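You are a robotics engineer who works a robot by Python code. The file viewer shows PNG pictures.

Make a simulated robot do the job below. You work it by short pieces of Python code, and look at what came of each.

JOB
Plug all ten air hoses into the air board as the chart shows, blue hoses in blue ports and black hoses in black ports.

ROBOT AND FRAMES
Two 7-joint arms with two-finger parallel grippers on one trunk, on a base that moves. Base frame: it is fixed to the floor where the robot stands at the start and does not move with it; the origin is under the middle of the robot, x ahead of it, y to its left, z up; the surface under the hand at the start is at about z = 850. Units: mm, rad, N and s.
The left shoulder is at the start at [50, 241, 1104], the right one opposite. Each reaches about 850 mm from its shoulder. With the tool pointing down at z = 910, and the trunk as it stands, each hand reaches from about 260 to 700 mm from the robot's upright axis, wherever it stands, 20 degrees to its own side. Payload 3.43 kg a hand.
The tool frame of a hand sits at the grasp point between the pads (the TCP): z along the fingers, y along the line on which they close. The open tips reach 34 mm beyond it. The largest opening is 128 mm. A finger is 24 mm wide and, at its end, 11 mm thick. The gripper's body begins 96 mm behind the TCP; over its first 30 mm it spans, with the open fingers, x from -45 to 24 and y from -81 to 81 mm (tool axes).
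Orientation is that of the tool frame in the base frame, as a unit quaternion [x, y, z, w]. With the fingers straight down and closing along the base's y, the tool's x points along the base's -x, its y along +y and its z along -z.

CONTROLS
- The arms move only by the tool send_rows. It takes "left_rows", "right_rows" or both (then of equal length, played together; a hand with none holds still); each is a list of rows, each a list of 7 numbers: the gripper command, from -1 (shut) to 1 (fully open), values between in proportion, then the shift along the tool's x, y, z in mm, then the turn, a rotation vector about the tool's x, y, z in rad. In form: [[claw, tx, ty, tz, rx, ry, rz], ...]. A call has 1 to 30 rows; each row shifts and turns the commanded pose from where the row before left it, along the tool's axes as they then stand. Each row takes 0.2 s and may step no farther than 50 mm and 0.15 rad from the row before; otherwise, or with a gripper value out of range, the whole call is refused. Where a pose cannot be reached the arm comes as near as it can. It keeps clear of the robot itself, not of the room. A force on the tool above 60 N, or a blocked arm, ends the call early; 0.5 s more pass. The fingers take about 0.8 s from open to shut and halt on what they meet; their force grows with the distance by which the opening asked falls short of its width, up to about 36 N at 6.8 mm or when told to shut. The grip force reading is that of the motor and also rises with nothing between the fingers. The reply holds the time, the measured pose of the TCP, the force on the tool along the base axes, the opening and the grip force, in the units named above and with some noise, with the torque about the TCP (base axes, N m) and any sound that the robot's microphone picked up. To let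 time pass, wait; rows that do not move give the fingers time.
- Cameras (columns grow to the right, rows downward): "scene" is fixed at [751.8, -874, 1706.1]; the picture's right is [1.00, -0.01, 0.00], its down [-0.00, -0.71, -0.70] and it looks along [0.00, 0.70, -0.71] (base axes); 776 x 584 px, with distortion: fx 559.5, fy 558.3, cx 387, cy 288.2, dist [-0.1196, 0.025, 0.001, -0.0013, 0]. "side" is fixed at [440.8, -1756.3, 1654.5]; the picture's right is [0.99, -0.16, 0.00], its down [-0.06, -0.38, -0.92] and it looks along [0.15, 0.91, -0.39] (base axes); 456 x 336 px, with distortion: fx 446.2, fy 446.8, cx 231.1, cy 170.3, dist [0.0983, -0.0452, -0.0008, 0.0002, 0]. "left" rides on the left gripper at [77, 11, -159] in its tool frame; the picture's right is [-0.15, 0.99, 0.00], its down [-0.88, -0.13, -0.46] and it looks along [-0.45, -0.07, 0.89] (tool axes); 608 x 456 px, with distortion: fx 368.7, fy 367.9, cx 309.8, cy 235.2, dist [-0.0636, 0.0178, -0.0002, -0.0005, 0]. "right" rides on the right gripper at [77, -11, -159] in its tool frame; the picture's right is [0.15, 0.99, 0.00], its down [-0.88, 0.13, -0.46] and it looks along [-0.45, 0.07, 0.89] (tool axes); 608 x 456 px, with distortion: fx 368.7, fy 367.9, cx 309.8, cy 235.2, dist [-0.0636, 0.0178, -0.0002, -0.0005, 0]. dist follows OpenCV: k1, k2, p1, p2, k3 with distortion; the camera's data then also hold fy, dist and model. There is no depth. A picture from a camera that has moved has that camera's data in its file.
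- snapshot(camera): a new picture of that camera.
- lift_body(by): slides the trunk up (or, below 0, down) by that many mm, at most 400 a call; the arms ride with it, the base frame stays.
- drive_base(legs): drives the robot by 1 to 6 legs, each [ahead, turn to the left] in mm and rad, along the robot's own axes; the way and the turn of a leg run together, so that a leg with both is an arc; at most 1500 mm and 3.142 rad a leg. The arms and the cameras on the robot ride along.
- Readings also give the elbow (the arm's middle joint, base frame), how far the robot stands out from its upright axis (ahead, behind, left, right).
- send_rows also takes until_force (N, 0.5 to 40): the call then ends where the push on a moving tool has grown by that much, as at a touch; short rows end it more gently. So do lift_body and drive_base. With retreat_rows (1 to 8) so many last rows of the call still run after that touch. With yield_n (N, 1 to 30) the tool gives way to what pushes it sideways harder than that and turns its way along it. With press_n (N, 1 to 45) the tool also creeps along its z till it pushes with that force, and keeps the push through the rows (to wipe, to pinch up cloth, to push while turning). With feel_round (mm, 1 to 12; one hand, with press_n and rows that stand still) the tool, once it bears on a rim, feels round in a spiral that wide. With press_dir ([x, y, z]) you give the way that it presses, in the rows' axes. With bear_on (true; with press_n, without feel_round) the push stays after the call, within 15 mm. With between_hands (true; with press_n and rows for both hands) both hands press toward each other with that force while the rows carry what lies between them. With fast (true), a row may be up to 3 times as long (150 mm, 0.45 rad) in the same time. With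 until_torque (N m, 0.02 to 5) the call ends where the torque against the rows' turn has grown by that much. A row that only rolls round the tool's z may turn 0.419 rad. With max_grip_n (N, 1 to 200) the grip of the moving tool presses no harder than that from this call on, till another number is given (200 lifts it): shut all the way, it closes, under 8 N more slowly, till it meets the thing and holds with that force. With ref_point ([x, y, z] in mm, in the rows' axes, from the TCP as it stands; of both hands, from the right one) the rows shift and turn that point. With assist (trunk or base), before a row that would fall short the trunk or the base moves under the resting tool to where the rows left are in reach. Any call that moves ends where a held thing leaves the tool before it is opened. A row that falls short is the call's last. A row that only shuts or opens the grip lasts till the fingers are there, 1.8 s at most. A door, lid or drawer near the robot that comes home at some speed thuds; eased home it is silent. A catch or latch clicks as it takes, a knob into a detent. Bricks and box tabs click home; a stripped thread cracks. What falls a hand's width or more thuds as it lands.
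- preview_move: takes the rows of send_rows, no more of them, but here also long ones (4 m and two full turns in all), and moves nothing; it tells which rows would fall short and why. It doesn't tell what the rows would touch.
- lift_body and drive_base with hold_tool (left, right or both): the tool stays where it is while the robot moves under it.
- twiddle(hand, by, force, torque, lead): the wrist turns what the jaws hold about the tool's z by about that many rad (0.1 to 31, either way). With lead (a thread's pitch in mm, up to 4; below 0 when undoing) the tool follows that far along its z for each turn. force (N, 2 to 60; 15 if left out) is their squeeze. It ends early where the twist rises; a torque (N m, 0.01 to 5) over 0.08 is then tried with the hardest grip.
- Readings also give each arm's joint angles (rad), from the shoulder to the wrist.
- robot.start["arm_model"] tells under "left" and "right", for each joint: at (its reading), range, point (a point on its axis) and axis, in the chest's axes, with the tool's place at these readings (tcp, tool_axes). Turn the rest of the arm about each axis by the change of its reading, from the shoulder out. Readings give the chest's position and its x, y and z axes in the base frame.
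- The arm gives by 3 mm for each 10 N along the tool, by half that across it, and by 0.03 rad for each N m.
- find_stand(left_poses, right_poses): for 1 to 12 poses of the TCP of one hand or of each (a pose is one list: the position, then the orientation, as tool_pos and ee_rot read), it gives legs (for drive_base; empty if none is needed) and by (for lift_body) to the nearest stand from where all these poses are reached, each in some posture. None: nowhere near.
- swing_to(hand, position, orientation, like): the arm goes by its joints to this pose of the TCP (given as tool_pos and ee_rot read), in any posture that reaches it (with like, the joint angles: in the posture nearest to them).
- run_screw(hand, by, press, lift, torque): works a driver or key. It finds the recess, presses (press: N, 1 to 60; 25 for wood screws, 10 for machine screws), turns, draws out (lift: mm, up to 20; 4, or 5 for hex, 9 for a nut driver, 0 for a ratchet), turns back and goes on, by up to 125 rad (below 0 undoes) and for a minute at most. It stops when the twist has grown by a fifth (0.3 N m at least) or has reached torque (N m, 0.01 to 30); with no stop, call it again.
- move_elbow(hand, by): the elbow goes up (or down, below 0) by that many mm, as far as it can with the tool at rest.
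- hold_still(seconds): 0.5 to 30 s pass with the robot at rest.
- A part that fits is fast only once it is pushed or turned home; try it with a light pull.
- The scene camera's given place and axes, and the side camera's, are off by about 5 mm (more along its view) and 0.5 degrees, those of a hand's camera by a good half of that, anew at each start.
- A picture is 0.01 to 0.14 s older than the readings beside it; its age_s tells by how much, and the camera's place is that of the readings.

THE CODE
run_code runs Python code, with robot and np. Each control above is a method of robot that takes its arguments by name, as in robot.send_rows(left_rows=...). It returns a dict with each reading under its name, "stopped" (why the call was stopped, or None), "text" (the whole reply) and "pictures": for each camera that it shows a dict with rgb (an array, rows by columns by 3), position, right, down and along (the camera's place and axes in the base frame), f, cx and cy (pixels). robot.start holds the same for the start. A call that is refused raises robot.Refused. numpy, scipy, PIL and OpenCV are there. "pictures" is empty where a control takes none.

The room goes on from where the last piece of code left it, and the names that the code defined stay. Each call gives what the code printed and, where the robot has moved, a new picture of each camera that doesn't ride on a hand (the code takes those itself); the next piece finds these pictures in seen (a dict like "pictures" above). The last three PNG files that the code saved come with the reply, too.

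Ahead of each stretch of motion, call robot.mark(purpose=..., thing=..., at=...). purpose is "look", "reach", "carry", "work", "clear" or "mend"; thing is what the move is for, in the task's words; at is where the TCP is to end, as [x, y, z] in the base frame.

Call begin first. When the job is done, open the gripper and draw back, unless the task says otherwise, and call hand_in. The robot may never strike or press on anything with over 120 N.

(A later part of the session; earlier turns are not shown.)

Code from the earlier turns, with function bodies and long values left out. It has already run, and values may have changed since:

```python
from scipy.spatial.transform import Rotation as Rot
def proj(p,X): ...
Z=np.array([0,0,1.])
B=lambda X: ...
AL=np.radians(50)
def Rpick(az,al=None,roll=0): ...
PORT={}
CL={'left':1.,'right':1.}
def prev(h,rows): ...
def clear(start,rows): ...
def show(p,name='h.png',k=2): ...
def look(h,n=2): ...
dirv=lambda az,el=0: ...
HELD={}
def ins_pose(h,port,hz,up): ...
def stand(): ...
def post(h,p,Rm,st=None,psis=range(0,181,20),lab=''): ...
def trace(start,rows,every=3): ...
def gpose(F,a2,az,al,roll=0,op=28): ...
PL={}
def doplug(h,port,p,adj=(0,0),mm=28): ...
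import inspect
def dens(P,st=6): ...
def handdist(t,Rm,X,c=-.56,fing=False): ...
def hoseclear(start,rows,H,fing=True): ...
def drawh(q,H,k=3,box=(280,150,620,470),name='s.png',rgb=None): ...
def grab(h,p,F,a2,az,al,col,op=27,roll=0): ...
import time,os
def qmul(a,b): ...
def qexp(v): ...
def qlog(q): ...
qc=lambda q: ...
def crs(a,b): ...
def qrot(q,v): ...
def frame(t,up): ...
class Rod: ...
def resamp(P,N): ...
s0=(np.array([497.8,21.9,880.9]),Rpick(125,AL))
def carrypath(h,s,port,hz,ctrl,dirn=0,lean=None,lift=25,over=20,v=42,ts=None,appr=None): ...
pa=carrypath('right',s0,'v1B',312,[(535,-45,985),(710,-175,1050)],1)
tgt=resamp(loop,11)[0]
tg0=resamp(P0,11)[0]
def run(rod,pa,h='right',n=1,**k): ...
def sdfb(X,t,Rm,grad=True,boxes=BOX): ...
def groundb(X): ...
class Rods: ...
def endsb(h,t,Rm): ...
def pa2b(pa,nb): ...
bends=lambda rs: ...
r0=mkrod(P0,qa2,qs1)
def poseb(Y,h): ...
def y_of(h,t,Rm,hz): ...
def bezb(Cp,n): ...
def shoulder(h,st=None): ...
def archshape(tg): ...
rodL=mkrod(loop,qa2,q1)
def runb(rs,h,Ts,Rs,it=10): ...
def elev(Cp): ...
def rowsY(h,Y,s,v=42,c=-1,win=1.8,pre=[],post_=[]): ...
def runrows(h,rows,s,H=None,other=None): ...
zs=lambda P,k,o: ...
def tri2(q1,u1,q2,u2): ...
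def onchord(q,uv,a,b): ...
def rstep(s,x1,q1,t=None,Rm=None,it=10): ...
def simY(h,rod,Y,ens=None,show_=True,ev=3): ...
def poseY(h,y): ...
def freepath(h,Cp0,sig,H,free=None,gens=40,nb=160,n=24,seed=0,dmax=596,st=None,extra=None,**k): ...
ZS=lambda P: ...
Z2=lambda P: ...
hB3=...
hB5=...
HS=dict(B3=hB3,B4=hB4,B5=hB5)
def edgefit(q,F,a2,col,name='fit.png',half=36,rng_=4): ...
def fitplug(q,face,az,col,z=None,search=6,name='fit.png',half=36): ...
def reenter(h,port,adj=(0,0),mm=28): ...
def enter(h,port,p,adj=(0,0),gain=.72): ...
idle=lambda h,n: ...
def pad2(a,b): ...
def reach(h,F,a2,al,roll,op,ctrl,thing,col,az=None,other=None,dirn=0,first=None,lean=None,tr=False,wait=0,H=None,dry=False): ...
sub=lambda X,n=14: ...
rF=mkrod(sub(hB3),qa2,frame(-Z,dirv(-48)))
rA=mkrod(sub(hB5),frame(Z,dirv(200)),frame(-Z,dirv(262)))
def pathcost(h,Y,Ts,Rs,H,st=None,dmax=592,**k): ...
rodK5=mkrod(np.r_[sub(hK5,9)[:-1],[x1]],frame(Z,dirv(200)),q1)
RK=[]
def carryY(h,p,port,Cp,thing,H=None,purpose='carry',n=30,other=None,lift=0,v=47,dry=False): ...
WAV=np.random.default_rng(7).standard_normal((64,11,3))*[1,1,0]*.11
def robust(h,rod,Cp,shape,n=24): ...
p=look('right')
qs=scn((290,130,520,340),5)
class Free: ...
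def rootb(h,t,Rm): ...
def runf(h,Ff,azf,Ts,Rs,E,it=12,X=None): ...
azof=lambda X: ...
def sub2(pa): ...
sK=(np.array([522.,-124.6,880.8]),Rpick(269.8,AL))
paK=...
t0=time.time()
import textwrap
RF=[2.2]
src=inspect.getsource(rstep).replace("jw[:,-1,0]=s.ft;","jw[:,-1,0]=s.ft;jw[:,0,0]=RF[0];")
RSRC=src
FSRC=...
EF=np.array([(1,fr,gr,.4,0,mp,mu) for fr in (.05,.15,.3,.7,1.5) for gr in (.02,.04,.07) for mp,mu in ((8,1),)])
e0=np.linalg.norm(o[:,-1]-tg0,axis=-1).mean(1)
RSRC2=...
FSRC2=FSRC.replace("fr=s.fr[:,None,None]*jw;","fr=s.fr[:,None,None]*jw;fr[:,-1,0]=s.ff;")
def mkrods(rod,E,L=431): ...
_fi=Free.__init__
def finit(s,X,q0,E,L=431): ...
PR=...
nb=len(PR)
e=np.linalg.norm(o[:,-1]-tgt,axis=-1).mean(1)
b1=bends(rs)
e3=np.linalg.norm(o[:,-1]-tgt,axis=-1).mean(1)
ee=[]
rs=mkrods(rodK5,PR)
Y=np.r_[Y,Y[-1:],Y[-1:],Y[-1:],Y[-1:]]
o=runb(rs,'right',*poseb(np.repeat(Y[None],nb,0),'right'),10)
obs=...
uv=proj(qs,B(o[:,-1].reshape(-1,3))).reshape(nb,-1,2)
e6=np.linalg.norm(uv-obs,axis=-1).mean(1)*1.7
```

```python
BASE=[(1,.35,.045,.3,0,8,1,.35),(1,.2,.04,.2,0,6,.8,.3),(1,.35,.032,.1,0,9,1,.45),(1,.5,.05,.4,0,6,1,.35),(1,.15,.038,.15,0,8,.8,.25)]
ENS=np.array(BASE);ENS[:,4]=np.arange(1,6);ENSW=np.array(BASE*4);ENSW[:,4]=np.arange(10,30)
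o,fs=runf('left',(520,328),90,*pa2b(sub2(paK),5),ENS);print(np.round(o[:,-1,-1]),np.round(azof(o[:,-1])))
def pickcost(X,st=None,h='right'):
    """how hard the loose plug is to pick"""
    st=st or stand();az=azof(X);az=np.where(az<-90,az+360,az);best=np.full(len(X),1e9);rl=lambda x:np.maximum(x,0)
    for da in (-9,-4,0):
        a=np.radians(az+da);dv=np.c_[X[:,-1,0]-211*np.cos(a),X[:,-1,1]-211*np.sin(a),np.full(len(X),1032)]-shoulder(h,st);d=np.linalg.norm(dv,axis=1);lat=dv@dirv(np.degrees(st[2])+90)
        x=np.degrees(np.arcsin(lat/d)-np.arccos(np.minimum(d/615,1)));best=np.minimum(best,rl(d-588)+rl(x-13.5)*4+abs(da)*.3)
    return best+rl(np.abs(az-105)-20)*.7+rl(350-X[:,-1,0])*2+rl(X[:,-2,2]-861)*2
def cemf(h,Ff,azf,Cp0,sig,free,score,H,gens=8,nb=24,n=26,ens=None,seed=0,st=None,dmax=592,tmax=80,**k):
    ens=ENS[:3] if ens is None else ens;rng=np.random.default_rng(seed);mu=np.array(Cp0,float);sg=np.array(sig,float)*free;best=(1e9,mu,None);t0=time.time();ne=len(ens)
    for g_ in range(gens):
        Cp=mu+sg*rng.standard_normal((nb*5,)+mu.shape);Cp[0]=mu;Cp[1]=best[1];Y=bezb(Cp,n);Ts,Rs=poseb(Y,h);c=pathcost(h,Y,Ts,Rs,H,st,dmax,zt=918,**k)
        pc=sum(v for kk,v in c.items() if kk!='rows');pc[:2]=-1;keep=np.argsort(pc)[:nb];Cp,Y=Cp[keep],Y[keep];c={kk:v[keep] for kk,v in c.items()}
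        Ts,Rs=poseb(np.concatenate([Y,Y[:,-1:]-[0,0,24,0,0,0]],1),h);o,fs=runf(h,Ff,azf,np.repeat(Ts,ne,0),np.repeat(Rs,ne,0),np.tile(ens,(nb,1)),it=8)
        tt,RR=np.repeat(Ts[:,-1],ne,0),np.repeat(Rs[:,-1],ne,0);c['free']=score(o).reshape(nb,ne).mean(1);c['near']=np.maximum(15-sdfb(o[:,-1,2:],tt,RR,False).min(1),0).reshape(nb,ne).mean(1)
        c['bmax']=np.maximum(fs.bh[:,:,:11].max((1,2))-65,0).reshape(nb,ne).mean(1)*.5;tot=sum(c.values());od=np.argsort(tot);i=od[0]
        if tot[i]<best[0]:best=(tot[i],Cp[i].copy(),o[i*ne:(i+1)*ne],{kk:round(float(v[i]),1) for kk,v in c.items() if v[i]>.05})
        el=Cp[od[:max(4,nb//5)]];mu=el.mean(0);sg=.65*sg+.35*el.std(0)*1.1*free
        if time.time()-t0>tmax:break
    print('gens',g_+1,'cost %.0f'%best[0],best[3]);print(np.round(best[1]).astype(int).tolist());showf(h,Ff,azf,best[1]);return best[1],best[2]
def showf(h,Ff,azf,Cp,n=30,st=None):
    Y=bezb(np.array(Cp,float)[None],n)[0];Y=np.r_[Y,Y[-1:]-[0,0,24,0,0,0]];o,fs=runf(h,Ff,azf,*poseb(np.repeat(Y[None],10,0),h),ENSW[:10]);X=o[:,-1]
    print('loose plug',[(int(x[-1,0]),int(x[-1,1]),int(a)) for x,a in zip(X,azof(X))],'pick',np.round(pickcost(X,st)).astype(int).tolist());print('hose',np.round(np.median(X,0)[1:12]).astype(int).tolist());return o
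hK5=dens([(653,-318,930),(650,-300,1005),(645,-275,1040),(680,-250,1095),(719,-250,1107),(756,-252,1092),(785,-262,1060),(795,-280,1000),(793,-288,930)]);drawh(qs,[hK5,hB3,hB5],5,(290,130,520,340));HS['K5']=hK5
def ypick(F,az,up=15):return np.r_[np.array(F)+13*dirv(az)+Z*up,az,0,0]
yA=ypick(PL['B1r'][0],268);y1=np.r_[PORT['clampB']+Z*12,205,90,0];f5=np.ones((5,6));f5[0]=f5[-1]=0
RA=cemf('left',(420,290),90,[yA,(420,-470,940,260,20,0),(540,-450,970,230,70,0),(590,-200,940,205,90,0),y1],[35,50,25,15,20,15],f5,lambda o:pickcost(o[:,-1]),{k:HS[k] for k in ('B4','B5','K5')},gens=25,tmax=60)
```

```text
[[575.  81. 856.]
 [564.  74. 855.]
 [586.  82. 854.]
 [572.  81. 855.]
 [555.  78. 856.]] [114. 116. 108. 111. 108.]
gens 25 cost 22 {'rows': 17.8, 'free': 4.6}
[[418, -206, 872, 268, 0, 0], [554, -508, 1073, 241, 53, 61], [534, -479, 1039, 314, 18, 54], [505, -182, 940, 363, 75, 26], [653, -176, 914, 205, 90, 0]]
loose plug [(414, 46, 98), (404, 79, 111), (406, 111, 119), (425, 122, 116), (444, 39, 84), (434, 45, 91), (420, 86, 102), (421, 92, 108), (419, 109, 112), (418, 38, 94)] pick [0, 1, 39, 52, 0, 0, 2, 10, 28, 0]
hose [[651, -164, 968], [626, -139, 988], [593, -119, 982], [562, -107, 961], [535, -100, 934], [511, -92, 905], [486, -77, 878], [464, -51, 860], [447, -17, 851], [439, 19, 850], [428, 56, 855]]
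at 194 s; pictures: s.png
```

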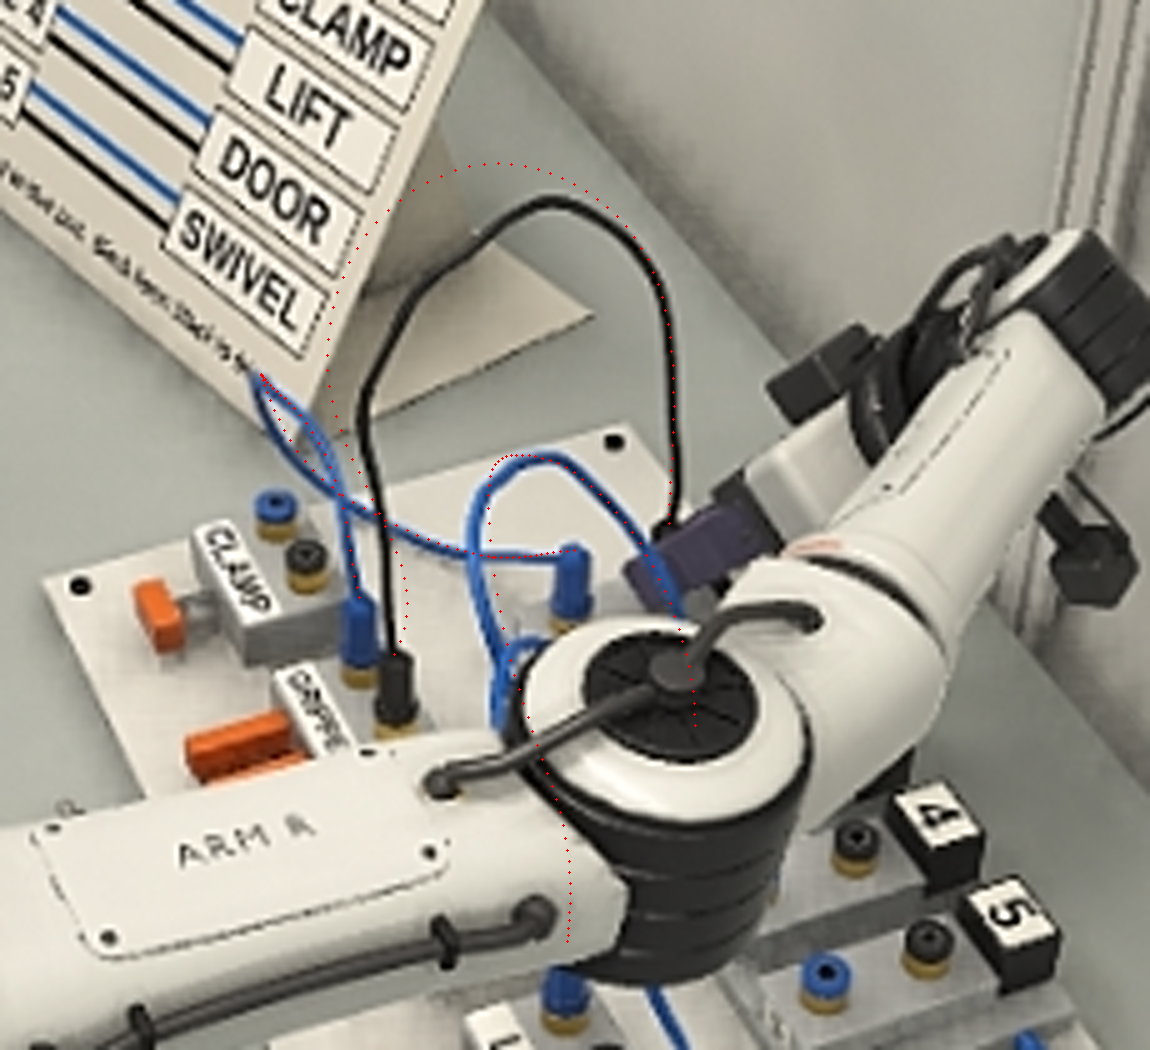

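```python
hK5=dens([(653,-318,930),(655,-303,985),(657,-283,1030),(685,-270,1075),(733,-262,1105),(770,-262,1088),(790,-268,1050),(795,-280,995),(793,-288,930)]);HS['K5']=hK5
F2=PL['B2l'][0];yB=ypick(PL['B2r'][0],270);stay=lambda o:np.linalg.norm(o[:,-1,-1,:2]-F2[:2],axis=1)*.25+np.abs(azof(o[:,-1])-90)*.3+pickcost(o[:,-1])
Hx={k:HS[k] for k in ('B4','B5','K5')};RB=[]
for hz,I in ((470,[(480,-480,1000,330,0,0),(540,-380,1050,400,40,0),(610,-220,980,460,90,0)]),(180,[(480,-480,1000,260,50,0),(540,-380,1050,210,90,0),(610,-220,980,180,90,0)]),(240,[(480,-480,1000,270,60,0),(540,-380,1050,260,100,0),(610,-220,980,240,100,0)])):
    RB.append(cemf('left',F2,89,[yB]+I+[np.r_[PORT['clampB']+Z*12,hz,90,0]],[35,50,35,20,20,20],f5,stay,Hx,gens=16,tmax=28,n=30))
```

```text
gens 16 cost 21 {'rows': 17.1, 'free': 4.3}
[[470, -508, 872, 270, 0, 0], [471, -425, 1150, 329, 41, -27], [521, -279, 1085, 343, 34, 11], [569, -202, 995, 448, 72, -31], [653, -176, 914, 470, 90, 0]]
loose plug [(449, -8, 96), (474, -14, 93), (466, -7, 92), (490, -10, 91), (504, -13, 84), (481, -8, 88), (492, -14, 82), (481, -12, 92), (487, -10, 91), (468, -9, 90)] pick [0, 0, 0, 0, 1, 0, 2, 0, 0, 0]
hose [[647, -194, 966], [624, -224, 977], [593, -244, 965], [563, -250, 942], [536, -243, 914], [514, -222, 889], [498, -191, 870], [489, -154, 857], [484, -116, 851], [482, -77, 851], [482, -38, 855]]
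gens 16 cost 69 {'rows': 16.8, 'free': 52.2}
[[470, -508, 872, 270, 0, 0], [365, -476, 1099, 286, 22, -3], [404, -232, 1095, 219, 90, 16], [506, -178, 960, 163, 98, -104], [653, -176, 914, 180, 90, 0]]
loose plug [(453, -14, 141), (493, -22, 150), (489, 0, 149), (501, -2, 130), (504, -21, 147), (482, -17, 136), (501, -15, 147), (495, -7, 143), (497, 3, 126), (473, -23, 155)] pick [11, 37, 92, 4, 30, 8, 34, 19, 1, 64]
hose [[671, -179, 966], [710, -177, 971], [735, -169, 945], [734, -153, 910], [714, -137, 881], [684, -121, 862], [649, -105, 852], [612, -89, 850], [577, -73, 850], [546, -53, 853], [516, -31, 855]]
gens 16 cost 43 {'rows': 12.9, 'free': 29.8}
[[470, -508, 872, 270, 0, 0], [457, -573, 1056, 322, 20, 56], [571, -343, 1067, 291, 41, 11], [543, -252, 996, 322, 80, 43], [653, -176, 914, 240, 90, 0]]
loose plug [(449, -24, 78), (471, 21, 76), (453, 162, 118), (494, 88, 73), (511, -39, 56), (486, -26, 67), (498, 38, 63), (490, 176, 111), (489, 72, 72), (468, -33, 72)] pick [5, 6, 159, 20, 20, 13, 15, 166, 11, 9]
hose [[647, -167, 968], [615, -156, 989], [576, -153, 988], [543, -154, 972], [515, -155, 949], [488, -152, 921], [464, -136, 891], [452, -107, 865], [458, -70, 852], [470, -32, 850], [479, 4, 855]]
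at 194 s; pictures: none, as the robot has not moved
```

```python
F,a2=PL['B2r'];gp,gR=gpose(F,a2,a2,AL);post('left',gp,gR)
for hz in (465,480,495):
    hp,hR=ins_pose('left','clampB',hz,0);print(hz,handdist(hp,hR,hB3,-.77,True));post('left',hp,hR)
sR=p['tool'];A_=(sR[0]-sR[1][:,2]*34+Z*6,sR[1]);ya=y_of('right',*A_,-66)
Cr=freepath('right',[ya,(815,-350,1020,-66,80,0),(800,-370,1150,-60,65,0),(720,-350,1175,-35,62,0)],[25,25,30,15,15,15],HS,fw=26,gens=25,mg=22)
rowsR=rowsY('right',bezb(Cr[None],16)[0],sR,c=CL['right'],pre=[(A_[0],A_[1],CL['right'],24)],v=42);clear(sR,rowsR);trace(sR,rowsR,2);hoseclear(sR,rowsR,HS);prev('right',rowsR)
```

```text
left d 433
   psi 0 m 0.14 [0.31, -0.26, -0.67, 1.7, -2.27, 1.77, -1.04] elb [ 207.9 -228.6  897.6]
   psi 20 m 0.33 [0.5, -0.07, -0.87, 1.7, -2.03, 1.55, -0.9] elb [ 226.7 -157.2  909.9]
   psi 40 m 0.47 [0.71, 0.07, -1.11, 1.7, -1.81, 1.3, -0.81] elb [251.7 -96.1 945.3]
   psi 60 m 0.55 [0.96, 0.15, -1.37, 1.7, -1.6, 1.04, -0.77] elb [279.7 -52.7 999.5]
   psi 80 m 0.57 [1.22, 0.17, -1.65, 1.7, -1.35, 0.77, -0.8] elb [ 307.5  -32.2 1065.9]
   psi 100 m 0.51 [1.47, 0.11, -1.92, 1.7, -0.99, 0.53, -0.97] elb [ 331.5  -37.1 1136.7]
   psi 120 m 0.39 [1.7, -0.01, -2.17, 1.7, -0.31, 0.36, -1.46] elb [ 349.1  -66.7 1203.2]
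   psi 140 m 0.18 [1.89, -0.17, -2.39, 1.7, 0.59, 0.4, -2.18] elb [ 357.9 -117.7 1257.3]
465 (np.float64(-9.154207755513221), 'f1')
 left d 573
   psi 0 m 0.12 [1.07, -0.14, -0.08, 0.84, -2.4, 1.89, 1.74] elb [ 336.  -104.9 1045.6]
   psi 20 m 0.23 [1.1, -0.01, -0.39, 0.84, -2.06, 1.77, 1.83] elb [ 324.2  -70.6 1052. ]
   psi 40 m 0.37 [1.18, 0.11, -0.72, 0.84, -1.74, 1.64, 1.88] elb [ 314.8  -40.1 1070.3]
   psi 60 m 0.51 [1.29, 0.2, -1.06, 0.84, -1.42, 1.49, 1.88] elb [ 308.9  -17.  1098.4]
   psi 80 m 0.65 [1.42, 0.25, -1.41, 0.84, -1.09, 1.36, 1.83] elb [ 307.2   -4.2 1133. ]
   psi 100 m 0.65 [1.57, 0.24, -1.76, 0.84, -0.75, 1.24, 1.74] elb [ 310.    -3.2 1169.7]
   psi 120 m 0.45 [1.7, 0.19, -2.11, 0.84, -0.38, 1.16, 1.61] elb [ 316.9  -14.2 1204.2]
   psi 140 m 0.12 [1.81, 0.1, -2.45, 0.84, -0.0, 1.14, 1.46] elb [ 327.   -35.7 1232.3]
480 (np.float64(-5.955707338438298), 'f1')
 left d 528
   psi 0 m 0.15 [0.89, -0.13, -0.1, 1.19, -2.42, 1.85, 2.05] elb [ 310.7 -115.2  997.6]
   psi 20 m 0.31 [0.94, 0.06, -0.39, 1.19, -2.11, 1.7, 2.17] elb [ 293.7  -65.2 1006.8]
   psi 40 m 0.49 [1.04, 0.22, -0.7, 1.19, -1.82, 1.52, 2.25] elb [ 280.4  -20.7 1033.5]
   psi 60 m 0.69 [1.19, 0.34, -1.03, 1.19, -1.53, 1.32, 2.27] elb [ 272.2   13.  1074.4]
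   psi 80 m 0.77 [1.39, 0.41, -1.4, 1.19, -1.23, 1.13, 2.23] elb [ 270.2   31.7 1124.6]
   psi 100 m 0.79 [1.6, 0.41, -1.77, 1.19, -0.89, 0.95, 2.12] elb [ 274.6   33.2 1177.9]
   psi 120 m 0.43 [1.79, 0.34, -2.14, 1.19, -0.47, 0.83, 1.92] elb [ 284.9   17.5 1228.1]
   psi 140 m 0.10 [1.93, 0.21, -2.47, 1.19, 0.0, 0.78, 1.65] elb [ 299.8  -13.8 1269. ]
495 (np.float64(-2.2339321435379116), 'f1')
 left d 484
   psi 0 m 0.21 [0.76, -0.14, -0.14, 1.44, -2.51, 1.8, 2.32] elb [ 288.9 -130.1  965.6]
   psi 20 m 0.37 [0.82, 0.08, -0.41, 1.44, -2.23, 1.63, 2.49] elb [270.3 -69.1 976.8]
   psi 40 m 0.39 [0.94, 0.28, -0.69, 1.44, -1.97, 1.43, 2.61] elb [ 256.   -14.8 1009. ]
   psi 60 m 0.33 [1.12, 0.42, -1.02, 1.44, -1.73, 1.21, 2.67] elb [ 247.7   26.2 1058.4]
   psi 80 m 0.32 [1.36, 0.5, -1.4, 1.44, -1.47, 0.97, 2.68] elb [ 246.4   49.1 1118.9]
   psi 100 m 0.40 [1.62, 0.5, -1.79, 1.44, -1.16, 0.75, 2.61] elb [ 252.2   50.9 1183.4]
   psi 120 m 0.41 [1.85, 0.41, -2.16, 1.44, -0.72, 0.56, 2.38] elb [ 264.5   31.6 1243.9]
   psi 140 m 0.09 [2.02, 0.26, -2.48, 1.44, -0.08, 0.46, 1.94] elb [ 281.7   -6.5 1293.3]
cost 12 {'q6': 6.8, 'rows': 4.6, 'smooth': 0.1} [[802, -308, 921, -67, 89, 0], [786, -350, 1004, -56, 80, 1], [754, -351, 1089, -45, 71, 1], [720, -350, 1175, -35, 62, 0]]
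max u 919 min z 905.2 chart 190
   2 tip [ 799.7 -302.3  929.2] wrist [ 867.8 -458.5 1138.7]
   4 tip [ 791.5 -326.5  986.2] wrist [ 864.  -459.3 1209.8]
   6 tip [ 769.8 -341.3 1054.4] wrist [ 841.7 -438.7 1295.8]
   8 tip [ 744.3 -346.2 1121.1] wrist [ 807.5 -410.4 1375.7]
   10 tip [ 718.4 -346.  1183.2] wrist [ 767.  -382.1 1446.3]
hose clearance {'B3': (19, 'f1', 1), 'B4': (68, 'body', 1), 'B5': (35, 'body', 1), 'K5': (11, 'f1', 1)}
11 rows: every row is in reach
at 194 s; pictures: scene, side
```

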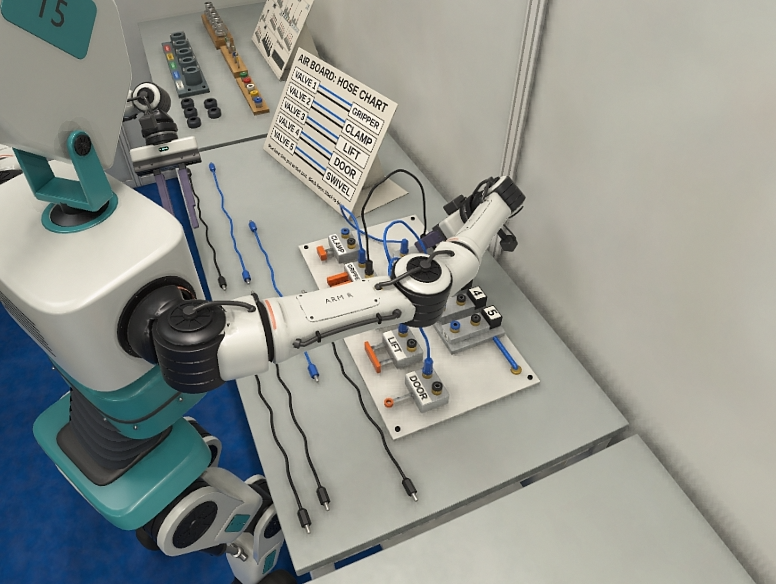

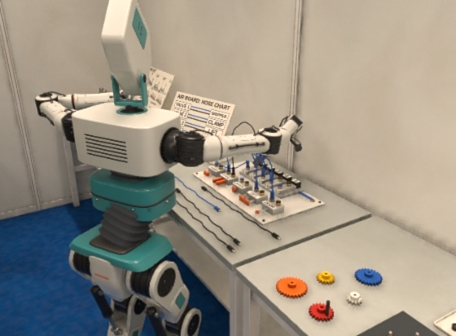

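```python
F,a2=PL['B2r']
p,F,a2=reach('left',F,a2,AL,0,28,[(440,-380,990)],'blue hose for the clamp','B',other=rowsR,wait=1);show(p)
pr=look('right');show(pr,'b.png')
```

```text
max u 533 min z 876.2 chart 230
d 433
13 every row is in reach
t 197.0 []
   left [ 468.9 -452.6  907.9] F [0.1 1.2 0.2] open 28.4 q [1.43, 0.17, -1.79, 1.74, -1.12, 0.64, -0.85] elb [ 319.5  -20.9 1127.4]
   right [ 723.2 -352.7 1228. ] F [-0.1  0.   0.7] open 28.2 q [2.11, 0.34, -1.68, 0.65, -1.07, 2.02, 1.56] elb [ 573.1 -568.5 1322.3]
plug face [ 472.3 -496.3  856.8] az 269.7 score 834
at 197 s; pictures: scene, side, fit.png, h.png, b.png
```

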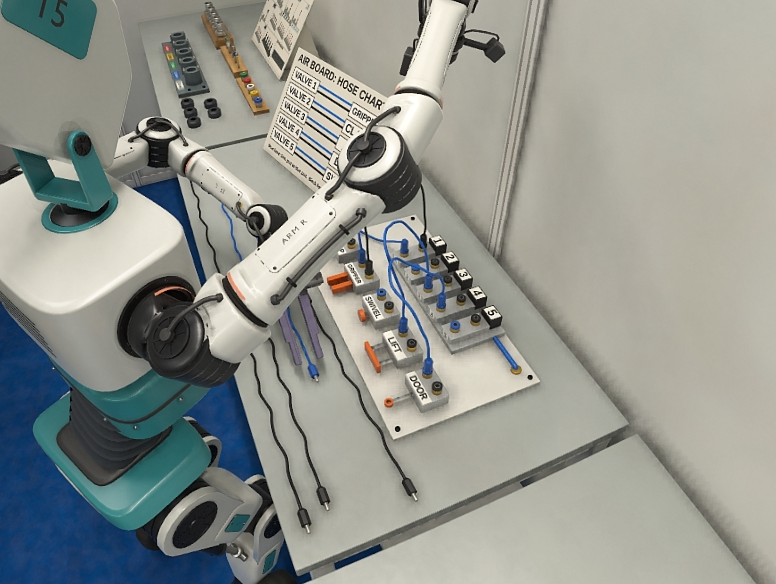

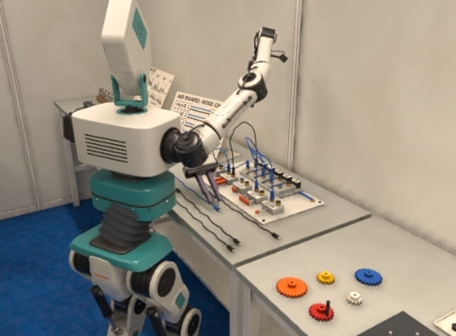

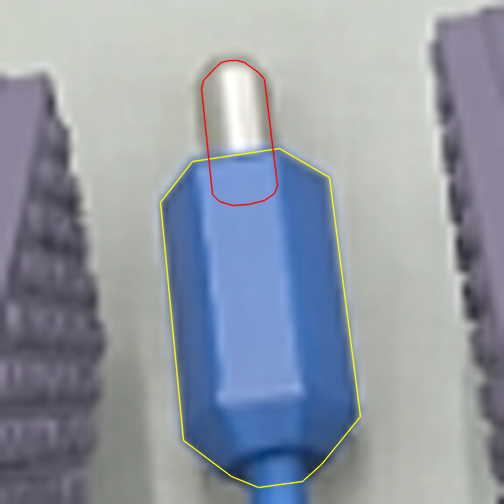

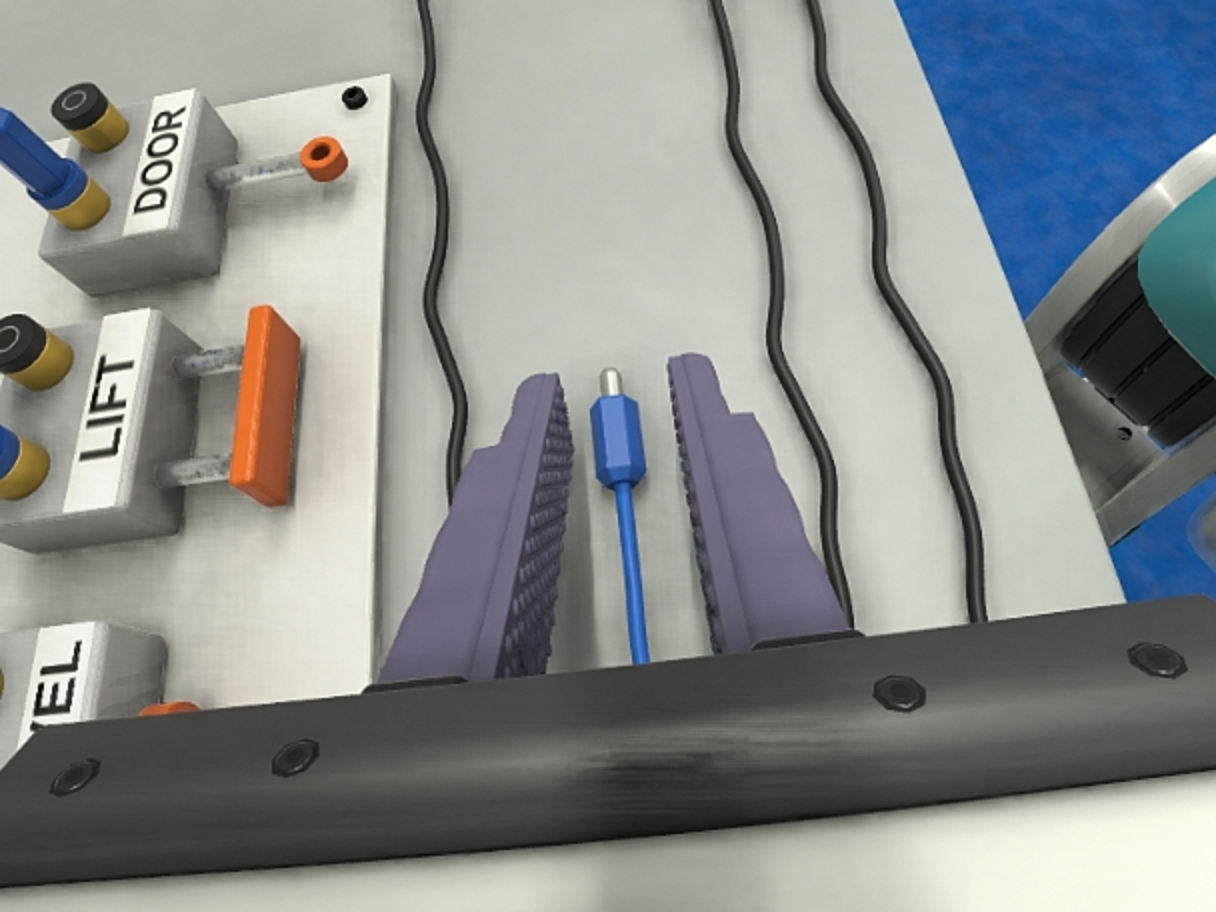

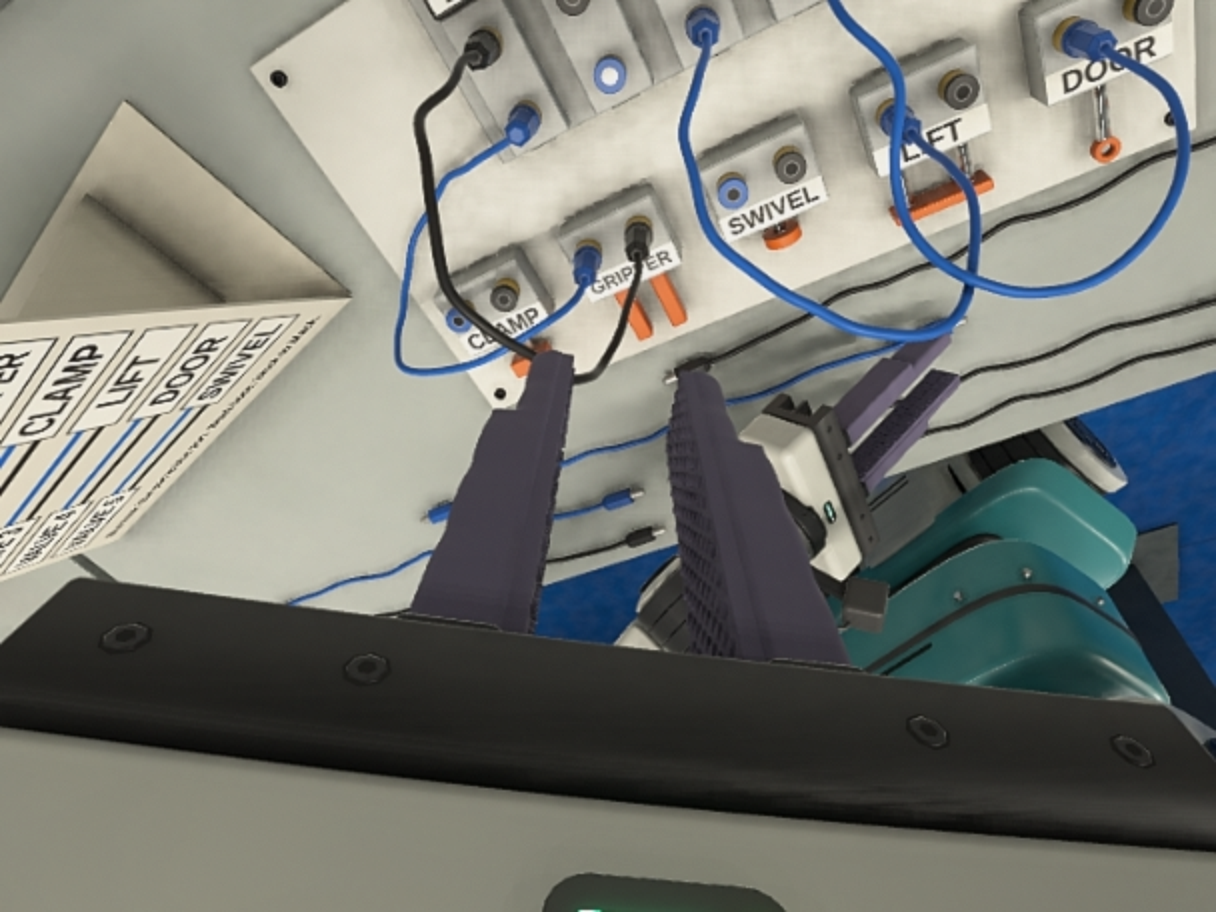

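```python
p=grab('left',p,F,a2,a2,AL,'B',28)
s=p['tool'];y0=y_of('left',s[0]+Z*15,s[1],270);y1=np.r_[PORT['clampB']+Z*12,490,90,0];fz=np.ones((6,6));fz[0]=fz[-1]=0;fz[-2]=[.3,.3,.2,.5,.5,.4]
RB2=cemf('left',F2,89,[y0,(470,-450,1080,315,25,-15),(500,-320,1100,345,35,0),(545,-230,1020,420,60,-15),(595,-180,940,478,88,-3),y1],[30,40,30,15,15,15],fz,stay,Hx,gens=30,tmax=60,n=30,ens=ENS[:4])
carryY('left',p,'clampB',RB2[0],'',HS,lift=15,dry=True);print(np.round(bezb(RB2[0][None],10)[0]).astype(int))
```

```text
max u 535 min z 849.3 chart 217
5 rows: every row is in reach
t 198.9 []
   left [ 471.  -463.6  880.1] F [-0.5  0.9  3.1] open 14.4 q [1.37, 0.14, -1.82, 1.69, -1.15, 0.61, -0.88] elb [ 324.8  -32.6 1106.1]
corner [ 470.7 -483.1  850.4] flat False hgt seen 6.4
held: hgt 6.7 slide -0.0 edge 7.6
gens 30 cost 21 {'rows': 17.6, 'free': 3.1}
[[471, -510, 872, 270, 0, 0], [469, -436, 1088, 323, 21, -33], [412, -298, 1169, 341, 29, -38], [543, -226, 1027, 434, 93, -37], [595, -179, 945, 481, 96, -5], [653, -176, 914, 490, 90, 0]]
loose plug [(450, -7, 94), (473, -14, 92), (463, -7, 92), (485, -14, 90), (501, -14, 83), (481, -9, 87), (488, -16, 82), (477, -13, 92), (484, -13, 89), (468, -9, 89)] pick [0, 0, 0, 0, 1, 0, 2, 0, 0, 0]
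hose [[647, -193, 966], [622, -222, 978], [590, -241, 967], [560, -248, 944], [532, -241, 916], [510, -222, 891], [493, -193, 871], [483, -157, 857], [480, -119, 851], [479, -80, 851], [480, -41, 855]]
rows 30
max u 666 min z 857.8 chart 68
hose clearance {'B3': (-2, 'f1', 29), 'B4': (140, 'cam', 1), 'B5': (136, 'cam', 3), 'K5': (99, 'f1', 24)}
30 rows: every row is in reach
[[ 471 -510  872  270    0    0]
 [ 467 -468  966  294   10  -14]
 [ 463 -419 1030  316   20  -23]
 [ 466 -370 1064  339   32  -29]
 [ 478 -323 1072  365   45  -30]
 [ 500 -281 1060  392   59  -29]
 [ 528 -246 1033  419   72  -25]
 [ 561 -217  999  444   83  -19]
 [ 593 -196  964  466   89  -12]
 [ 624 -182  935  482   92   -5]
 [ 653 -176  914  490   90    0]]
at 199 s; pictures: scene, side, fit.png
```

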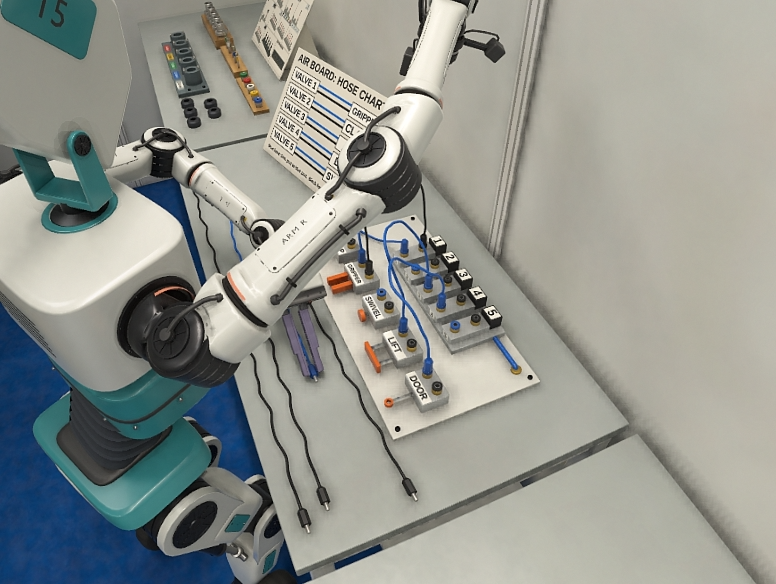

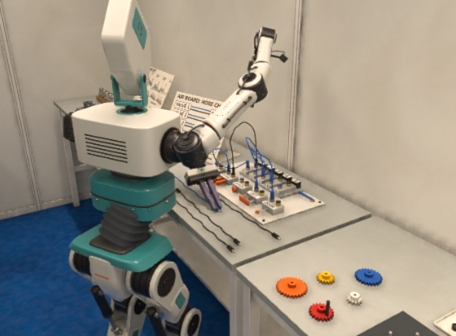

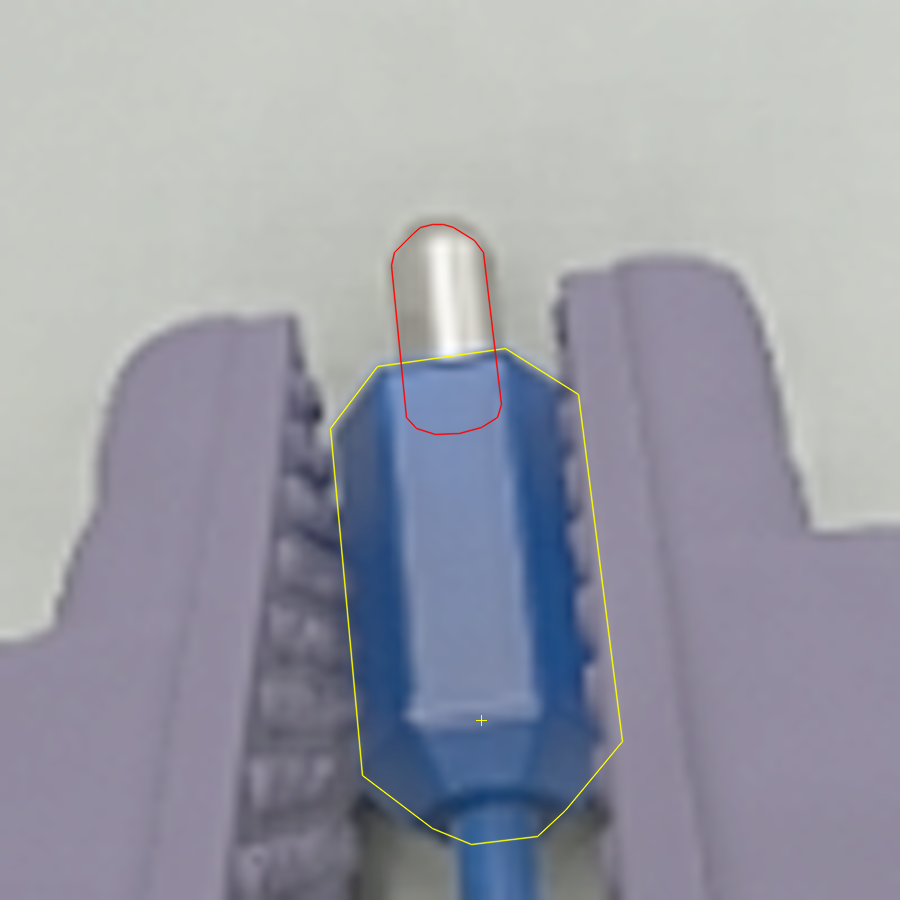

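```python
p=carryY('left',p,'clampB',RB2[0],'blue hose to the clamp',HS,lift=15);pr=look('right');show(pr,'b.png')
```

```text
rows 30
max u 666 min z 857.8 chart 68
hose clearance {'B3': (-2, 'f1', 29), 'B4': (140, 'cam', 1), 'B5': (136, 'cam', 3), 'K5': (99, 'f1', 24)}
30 rows: every row is in reach
t 205.3 []
   left [ 639.9 -156.8  955.8] F [-0.2 -0.1 -0.6] open 14.4 q [1.94, 0.32, -2.33, 1.36, -0.32, 0.6, 2.02] elb [ 277.8   10.7 1269. ]
pnp [-1.2 -0.2 -0.3  0.3  0.1 -0.5] [('clampB', 0.1), ('clampK', 0.1), ('swivelB', 0.1)]
port seen-model [-0.1  0.   0. ] score 47 tip-port(model) [1.7 0.4 8.8] axis [   0.3    0.5 -100. ]
at 206 s; pictures: scene, side, h.png, b.png
```

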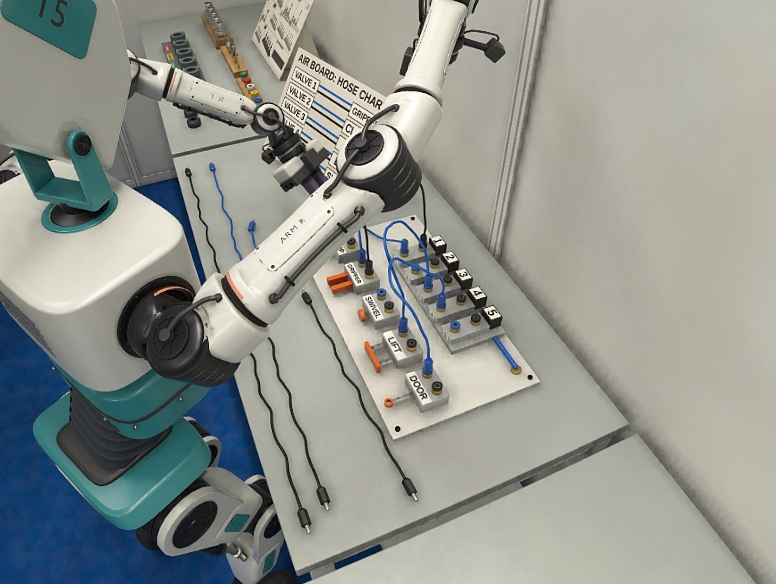

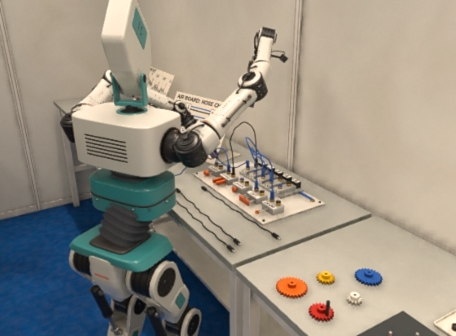

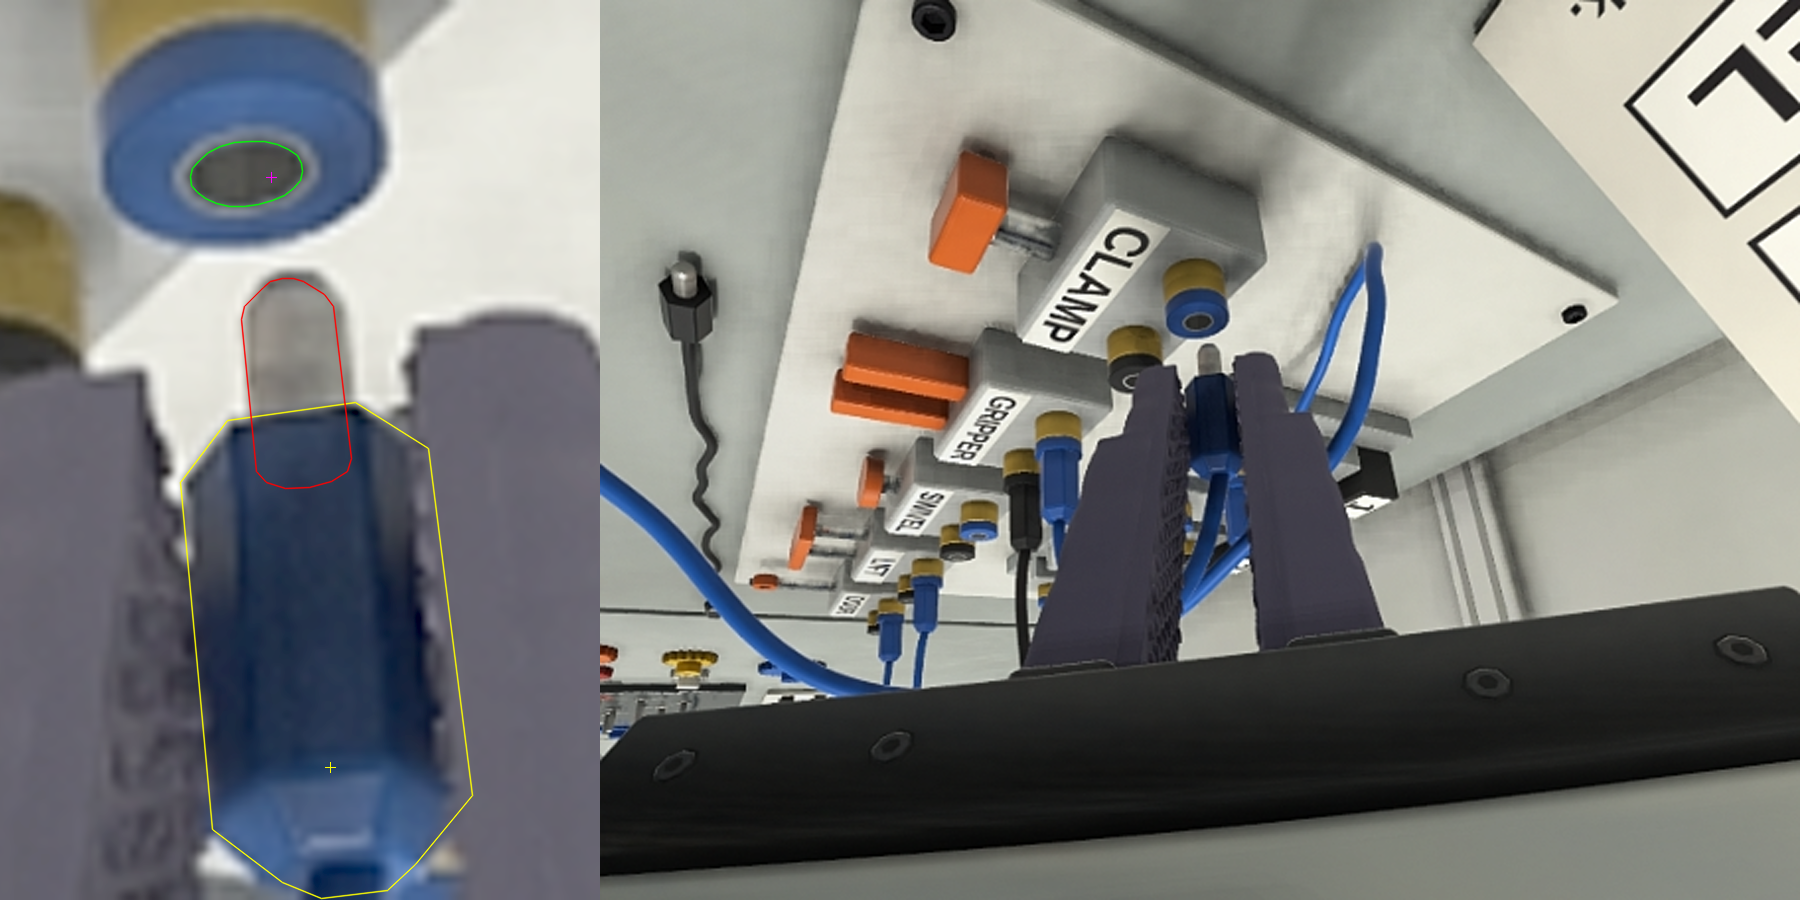

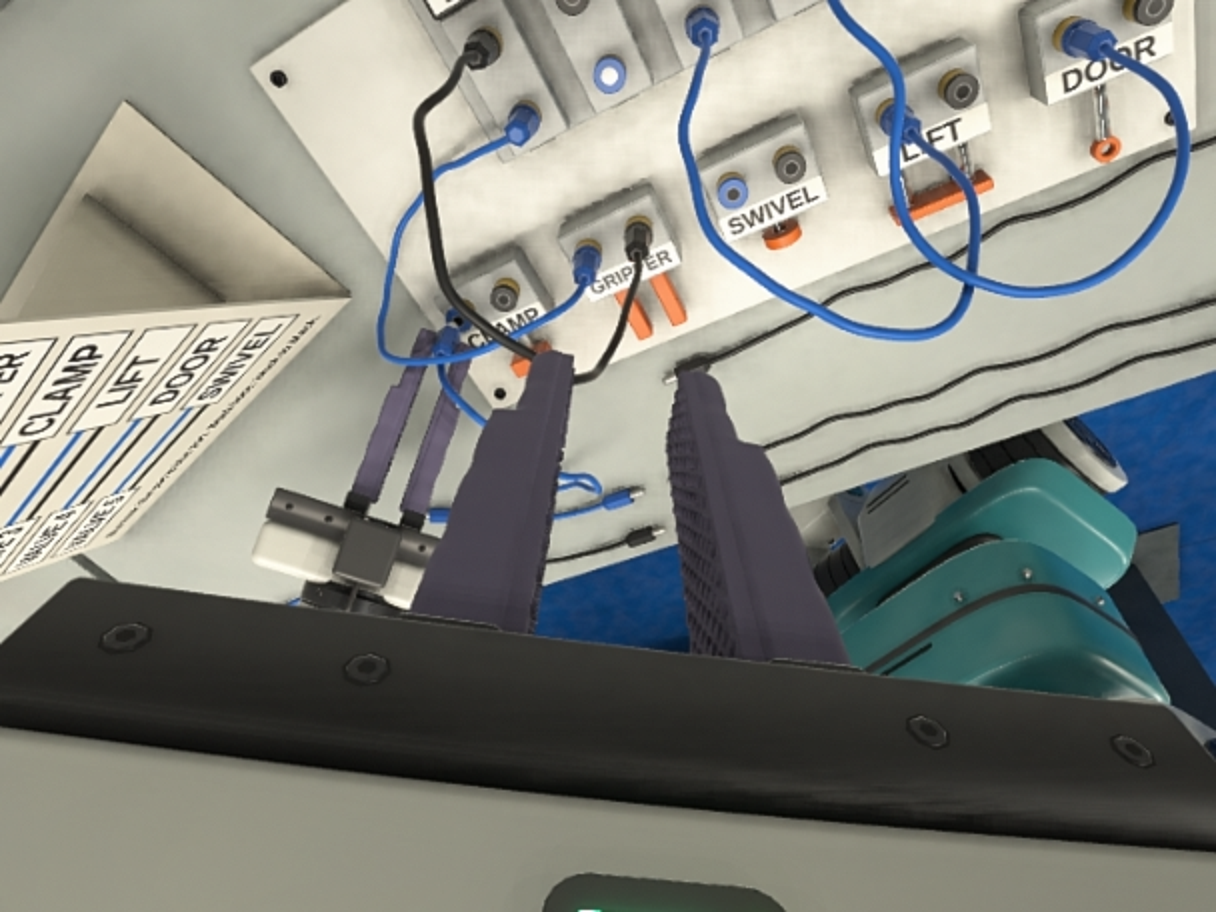

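```python
ok=doplug('left','clampB',p,adj=(-.2,-.2),mm=26);p=look('left');show(p);print(ok);pr=look('right');show(pr,'b.png')
```

```text
t 207.4 []
   left [ 638.  -158.5  939.7] F [-2.  -0.6  3.8] open 14.4 q [1.9, 0.32, -2.33, 1.36, -0.32, 0.58, 2.0] elb [ 279.3   10.8 1258.2]
tip-port [ 0.1 -0.7 -7. ]
t 209.2 ['heard: snap']
   left [ 638.3 -157.3  932.4] F [-4.5 -0.5 17.1] open 14.4 q [1.88, 0.33, -2.32, 1.35, -0.32, 0.56, 1.98] elb [ 280.6   14.3 1252.3]
tip-port [  0.7   0.3 -14.5] heard snap
pnp [-1.1 -0.2  0.1  0.1  0.1 -0.9] [('swivelB', 0.4), ('swivelK', 1.1)]
face-port [-0.3 -0.1 -1. ]
t 209.8 []
   left [ 639.1 -157.4  933. ] F [ 0.7  0.6 -6.7] open 14.4 q [1.9, 0.31, -2.33, 1.35, -0.32, 0.58, 2.0] elb [ 284.5   11.7 1257.8]
pull -6.7 tip-port [  0.9   0.3 -14.6]
t 211.4 []
   left [ 639.3 -157.6  933.4] F [ 0.7 -0.6  0.1] open 26.7 q [1.9, 0.31, -2.33, 1.35, -0.33, 0.58, 2.0] elb [ 284.8    9.7 1258.1]
True
at 212 s; pictures: scene, side, h.png, b.png
```

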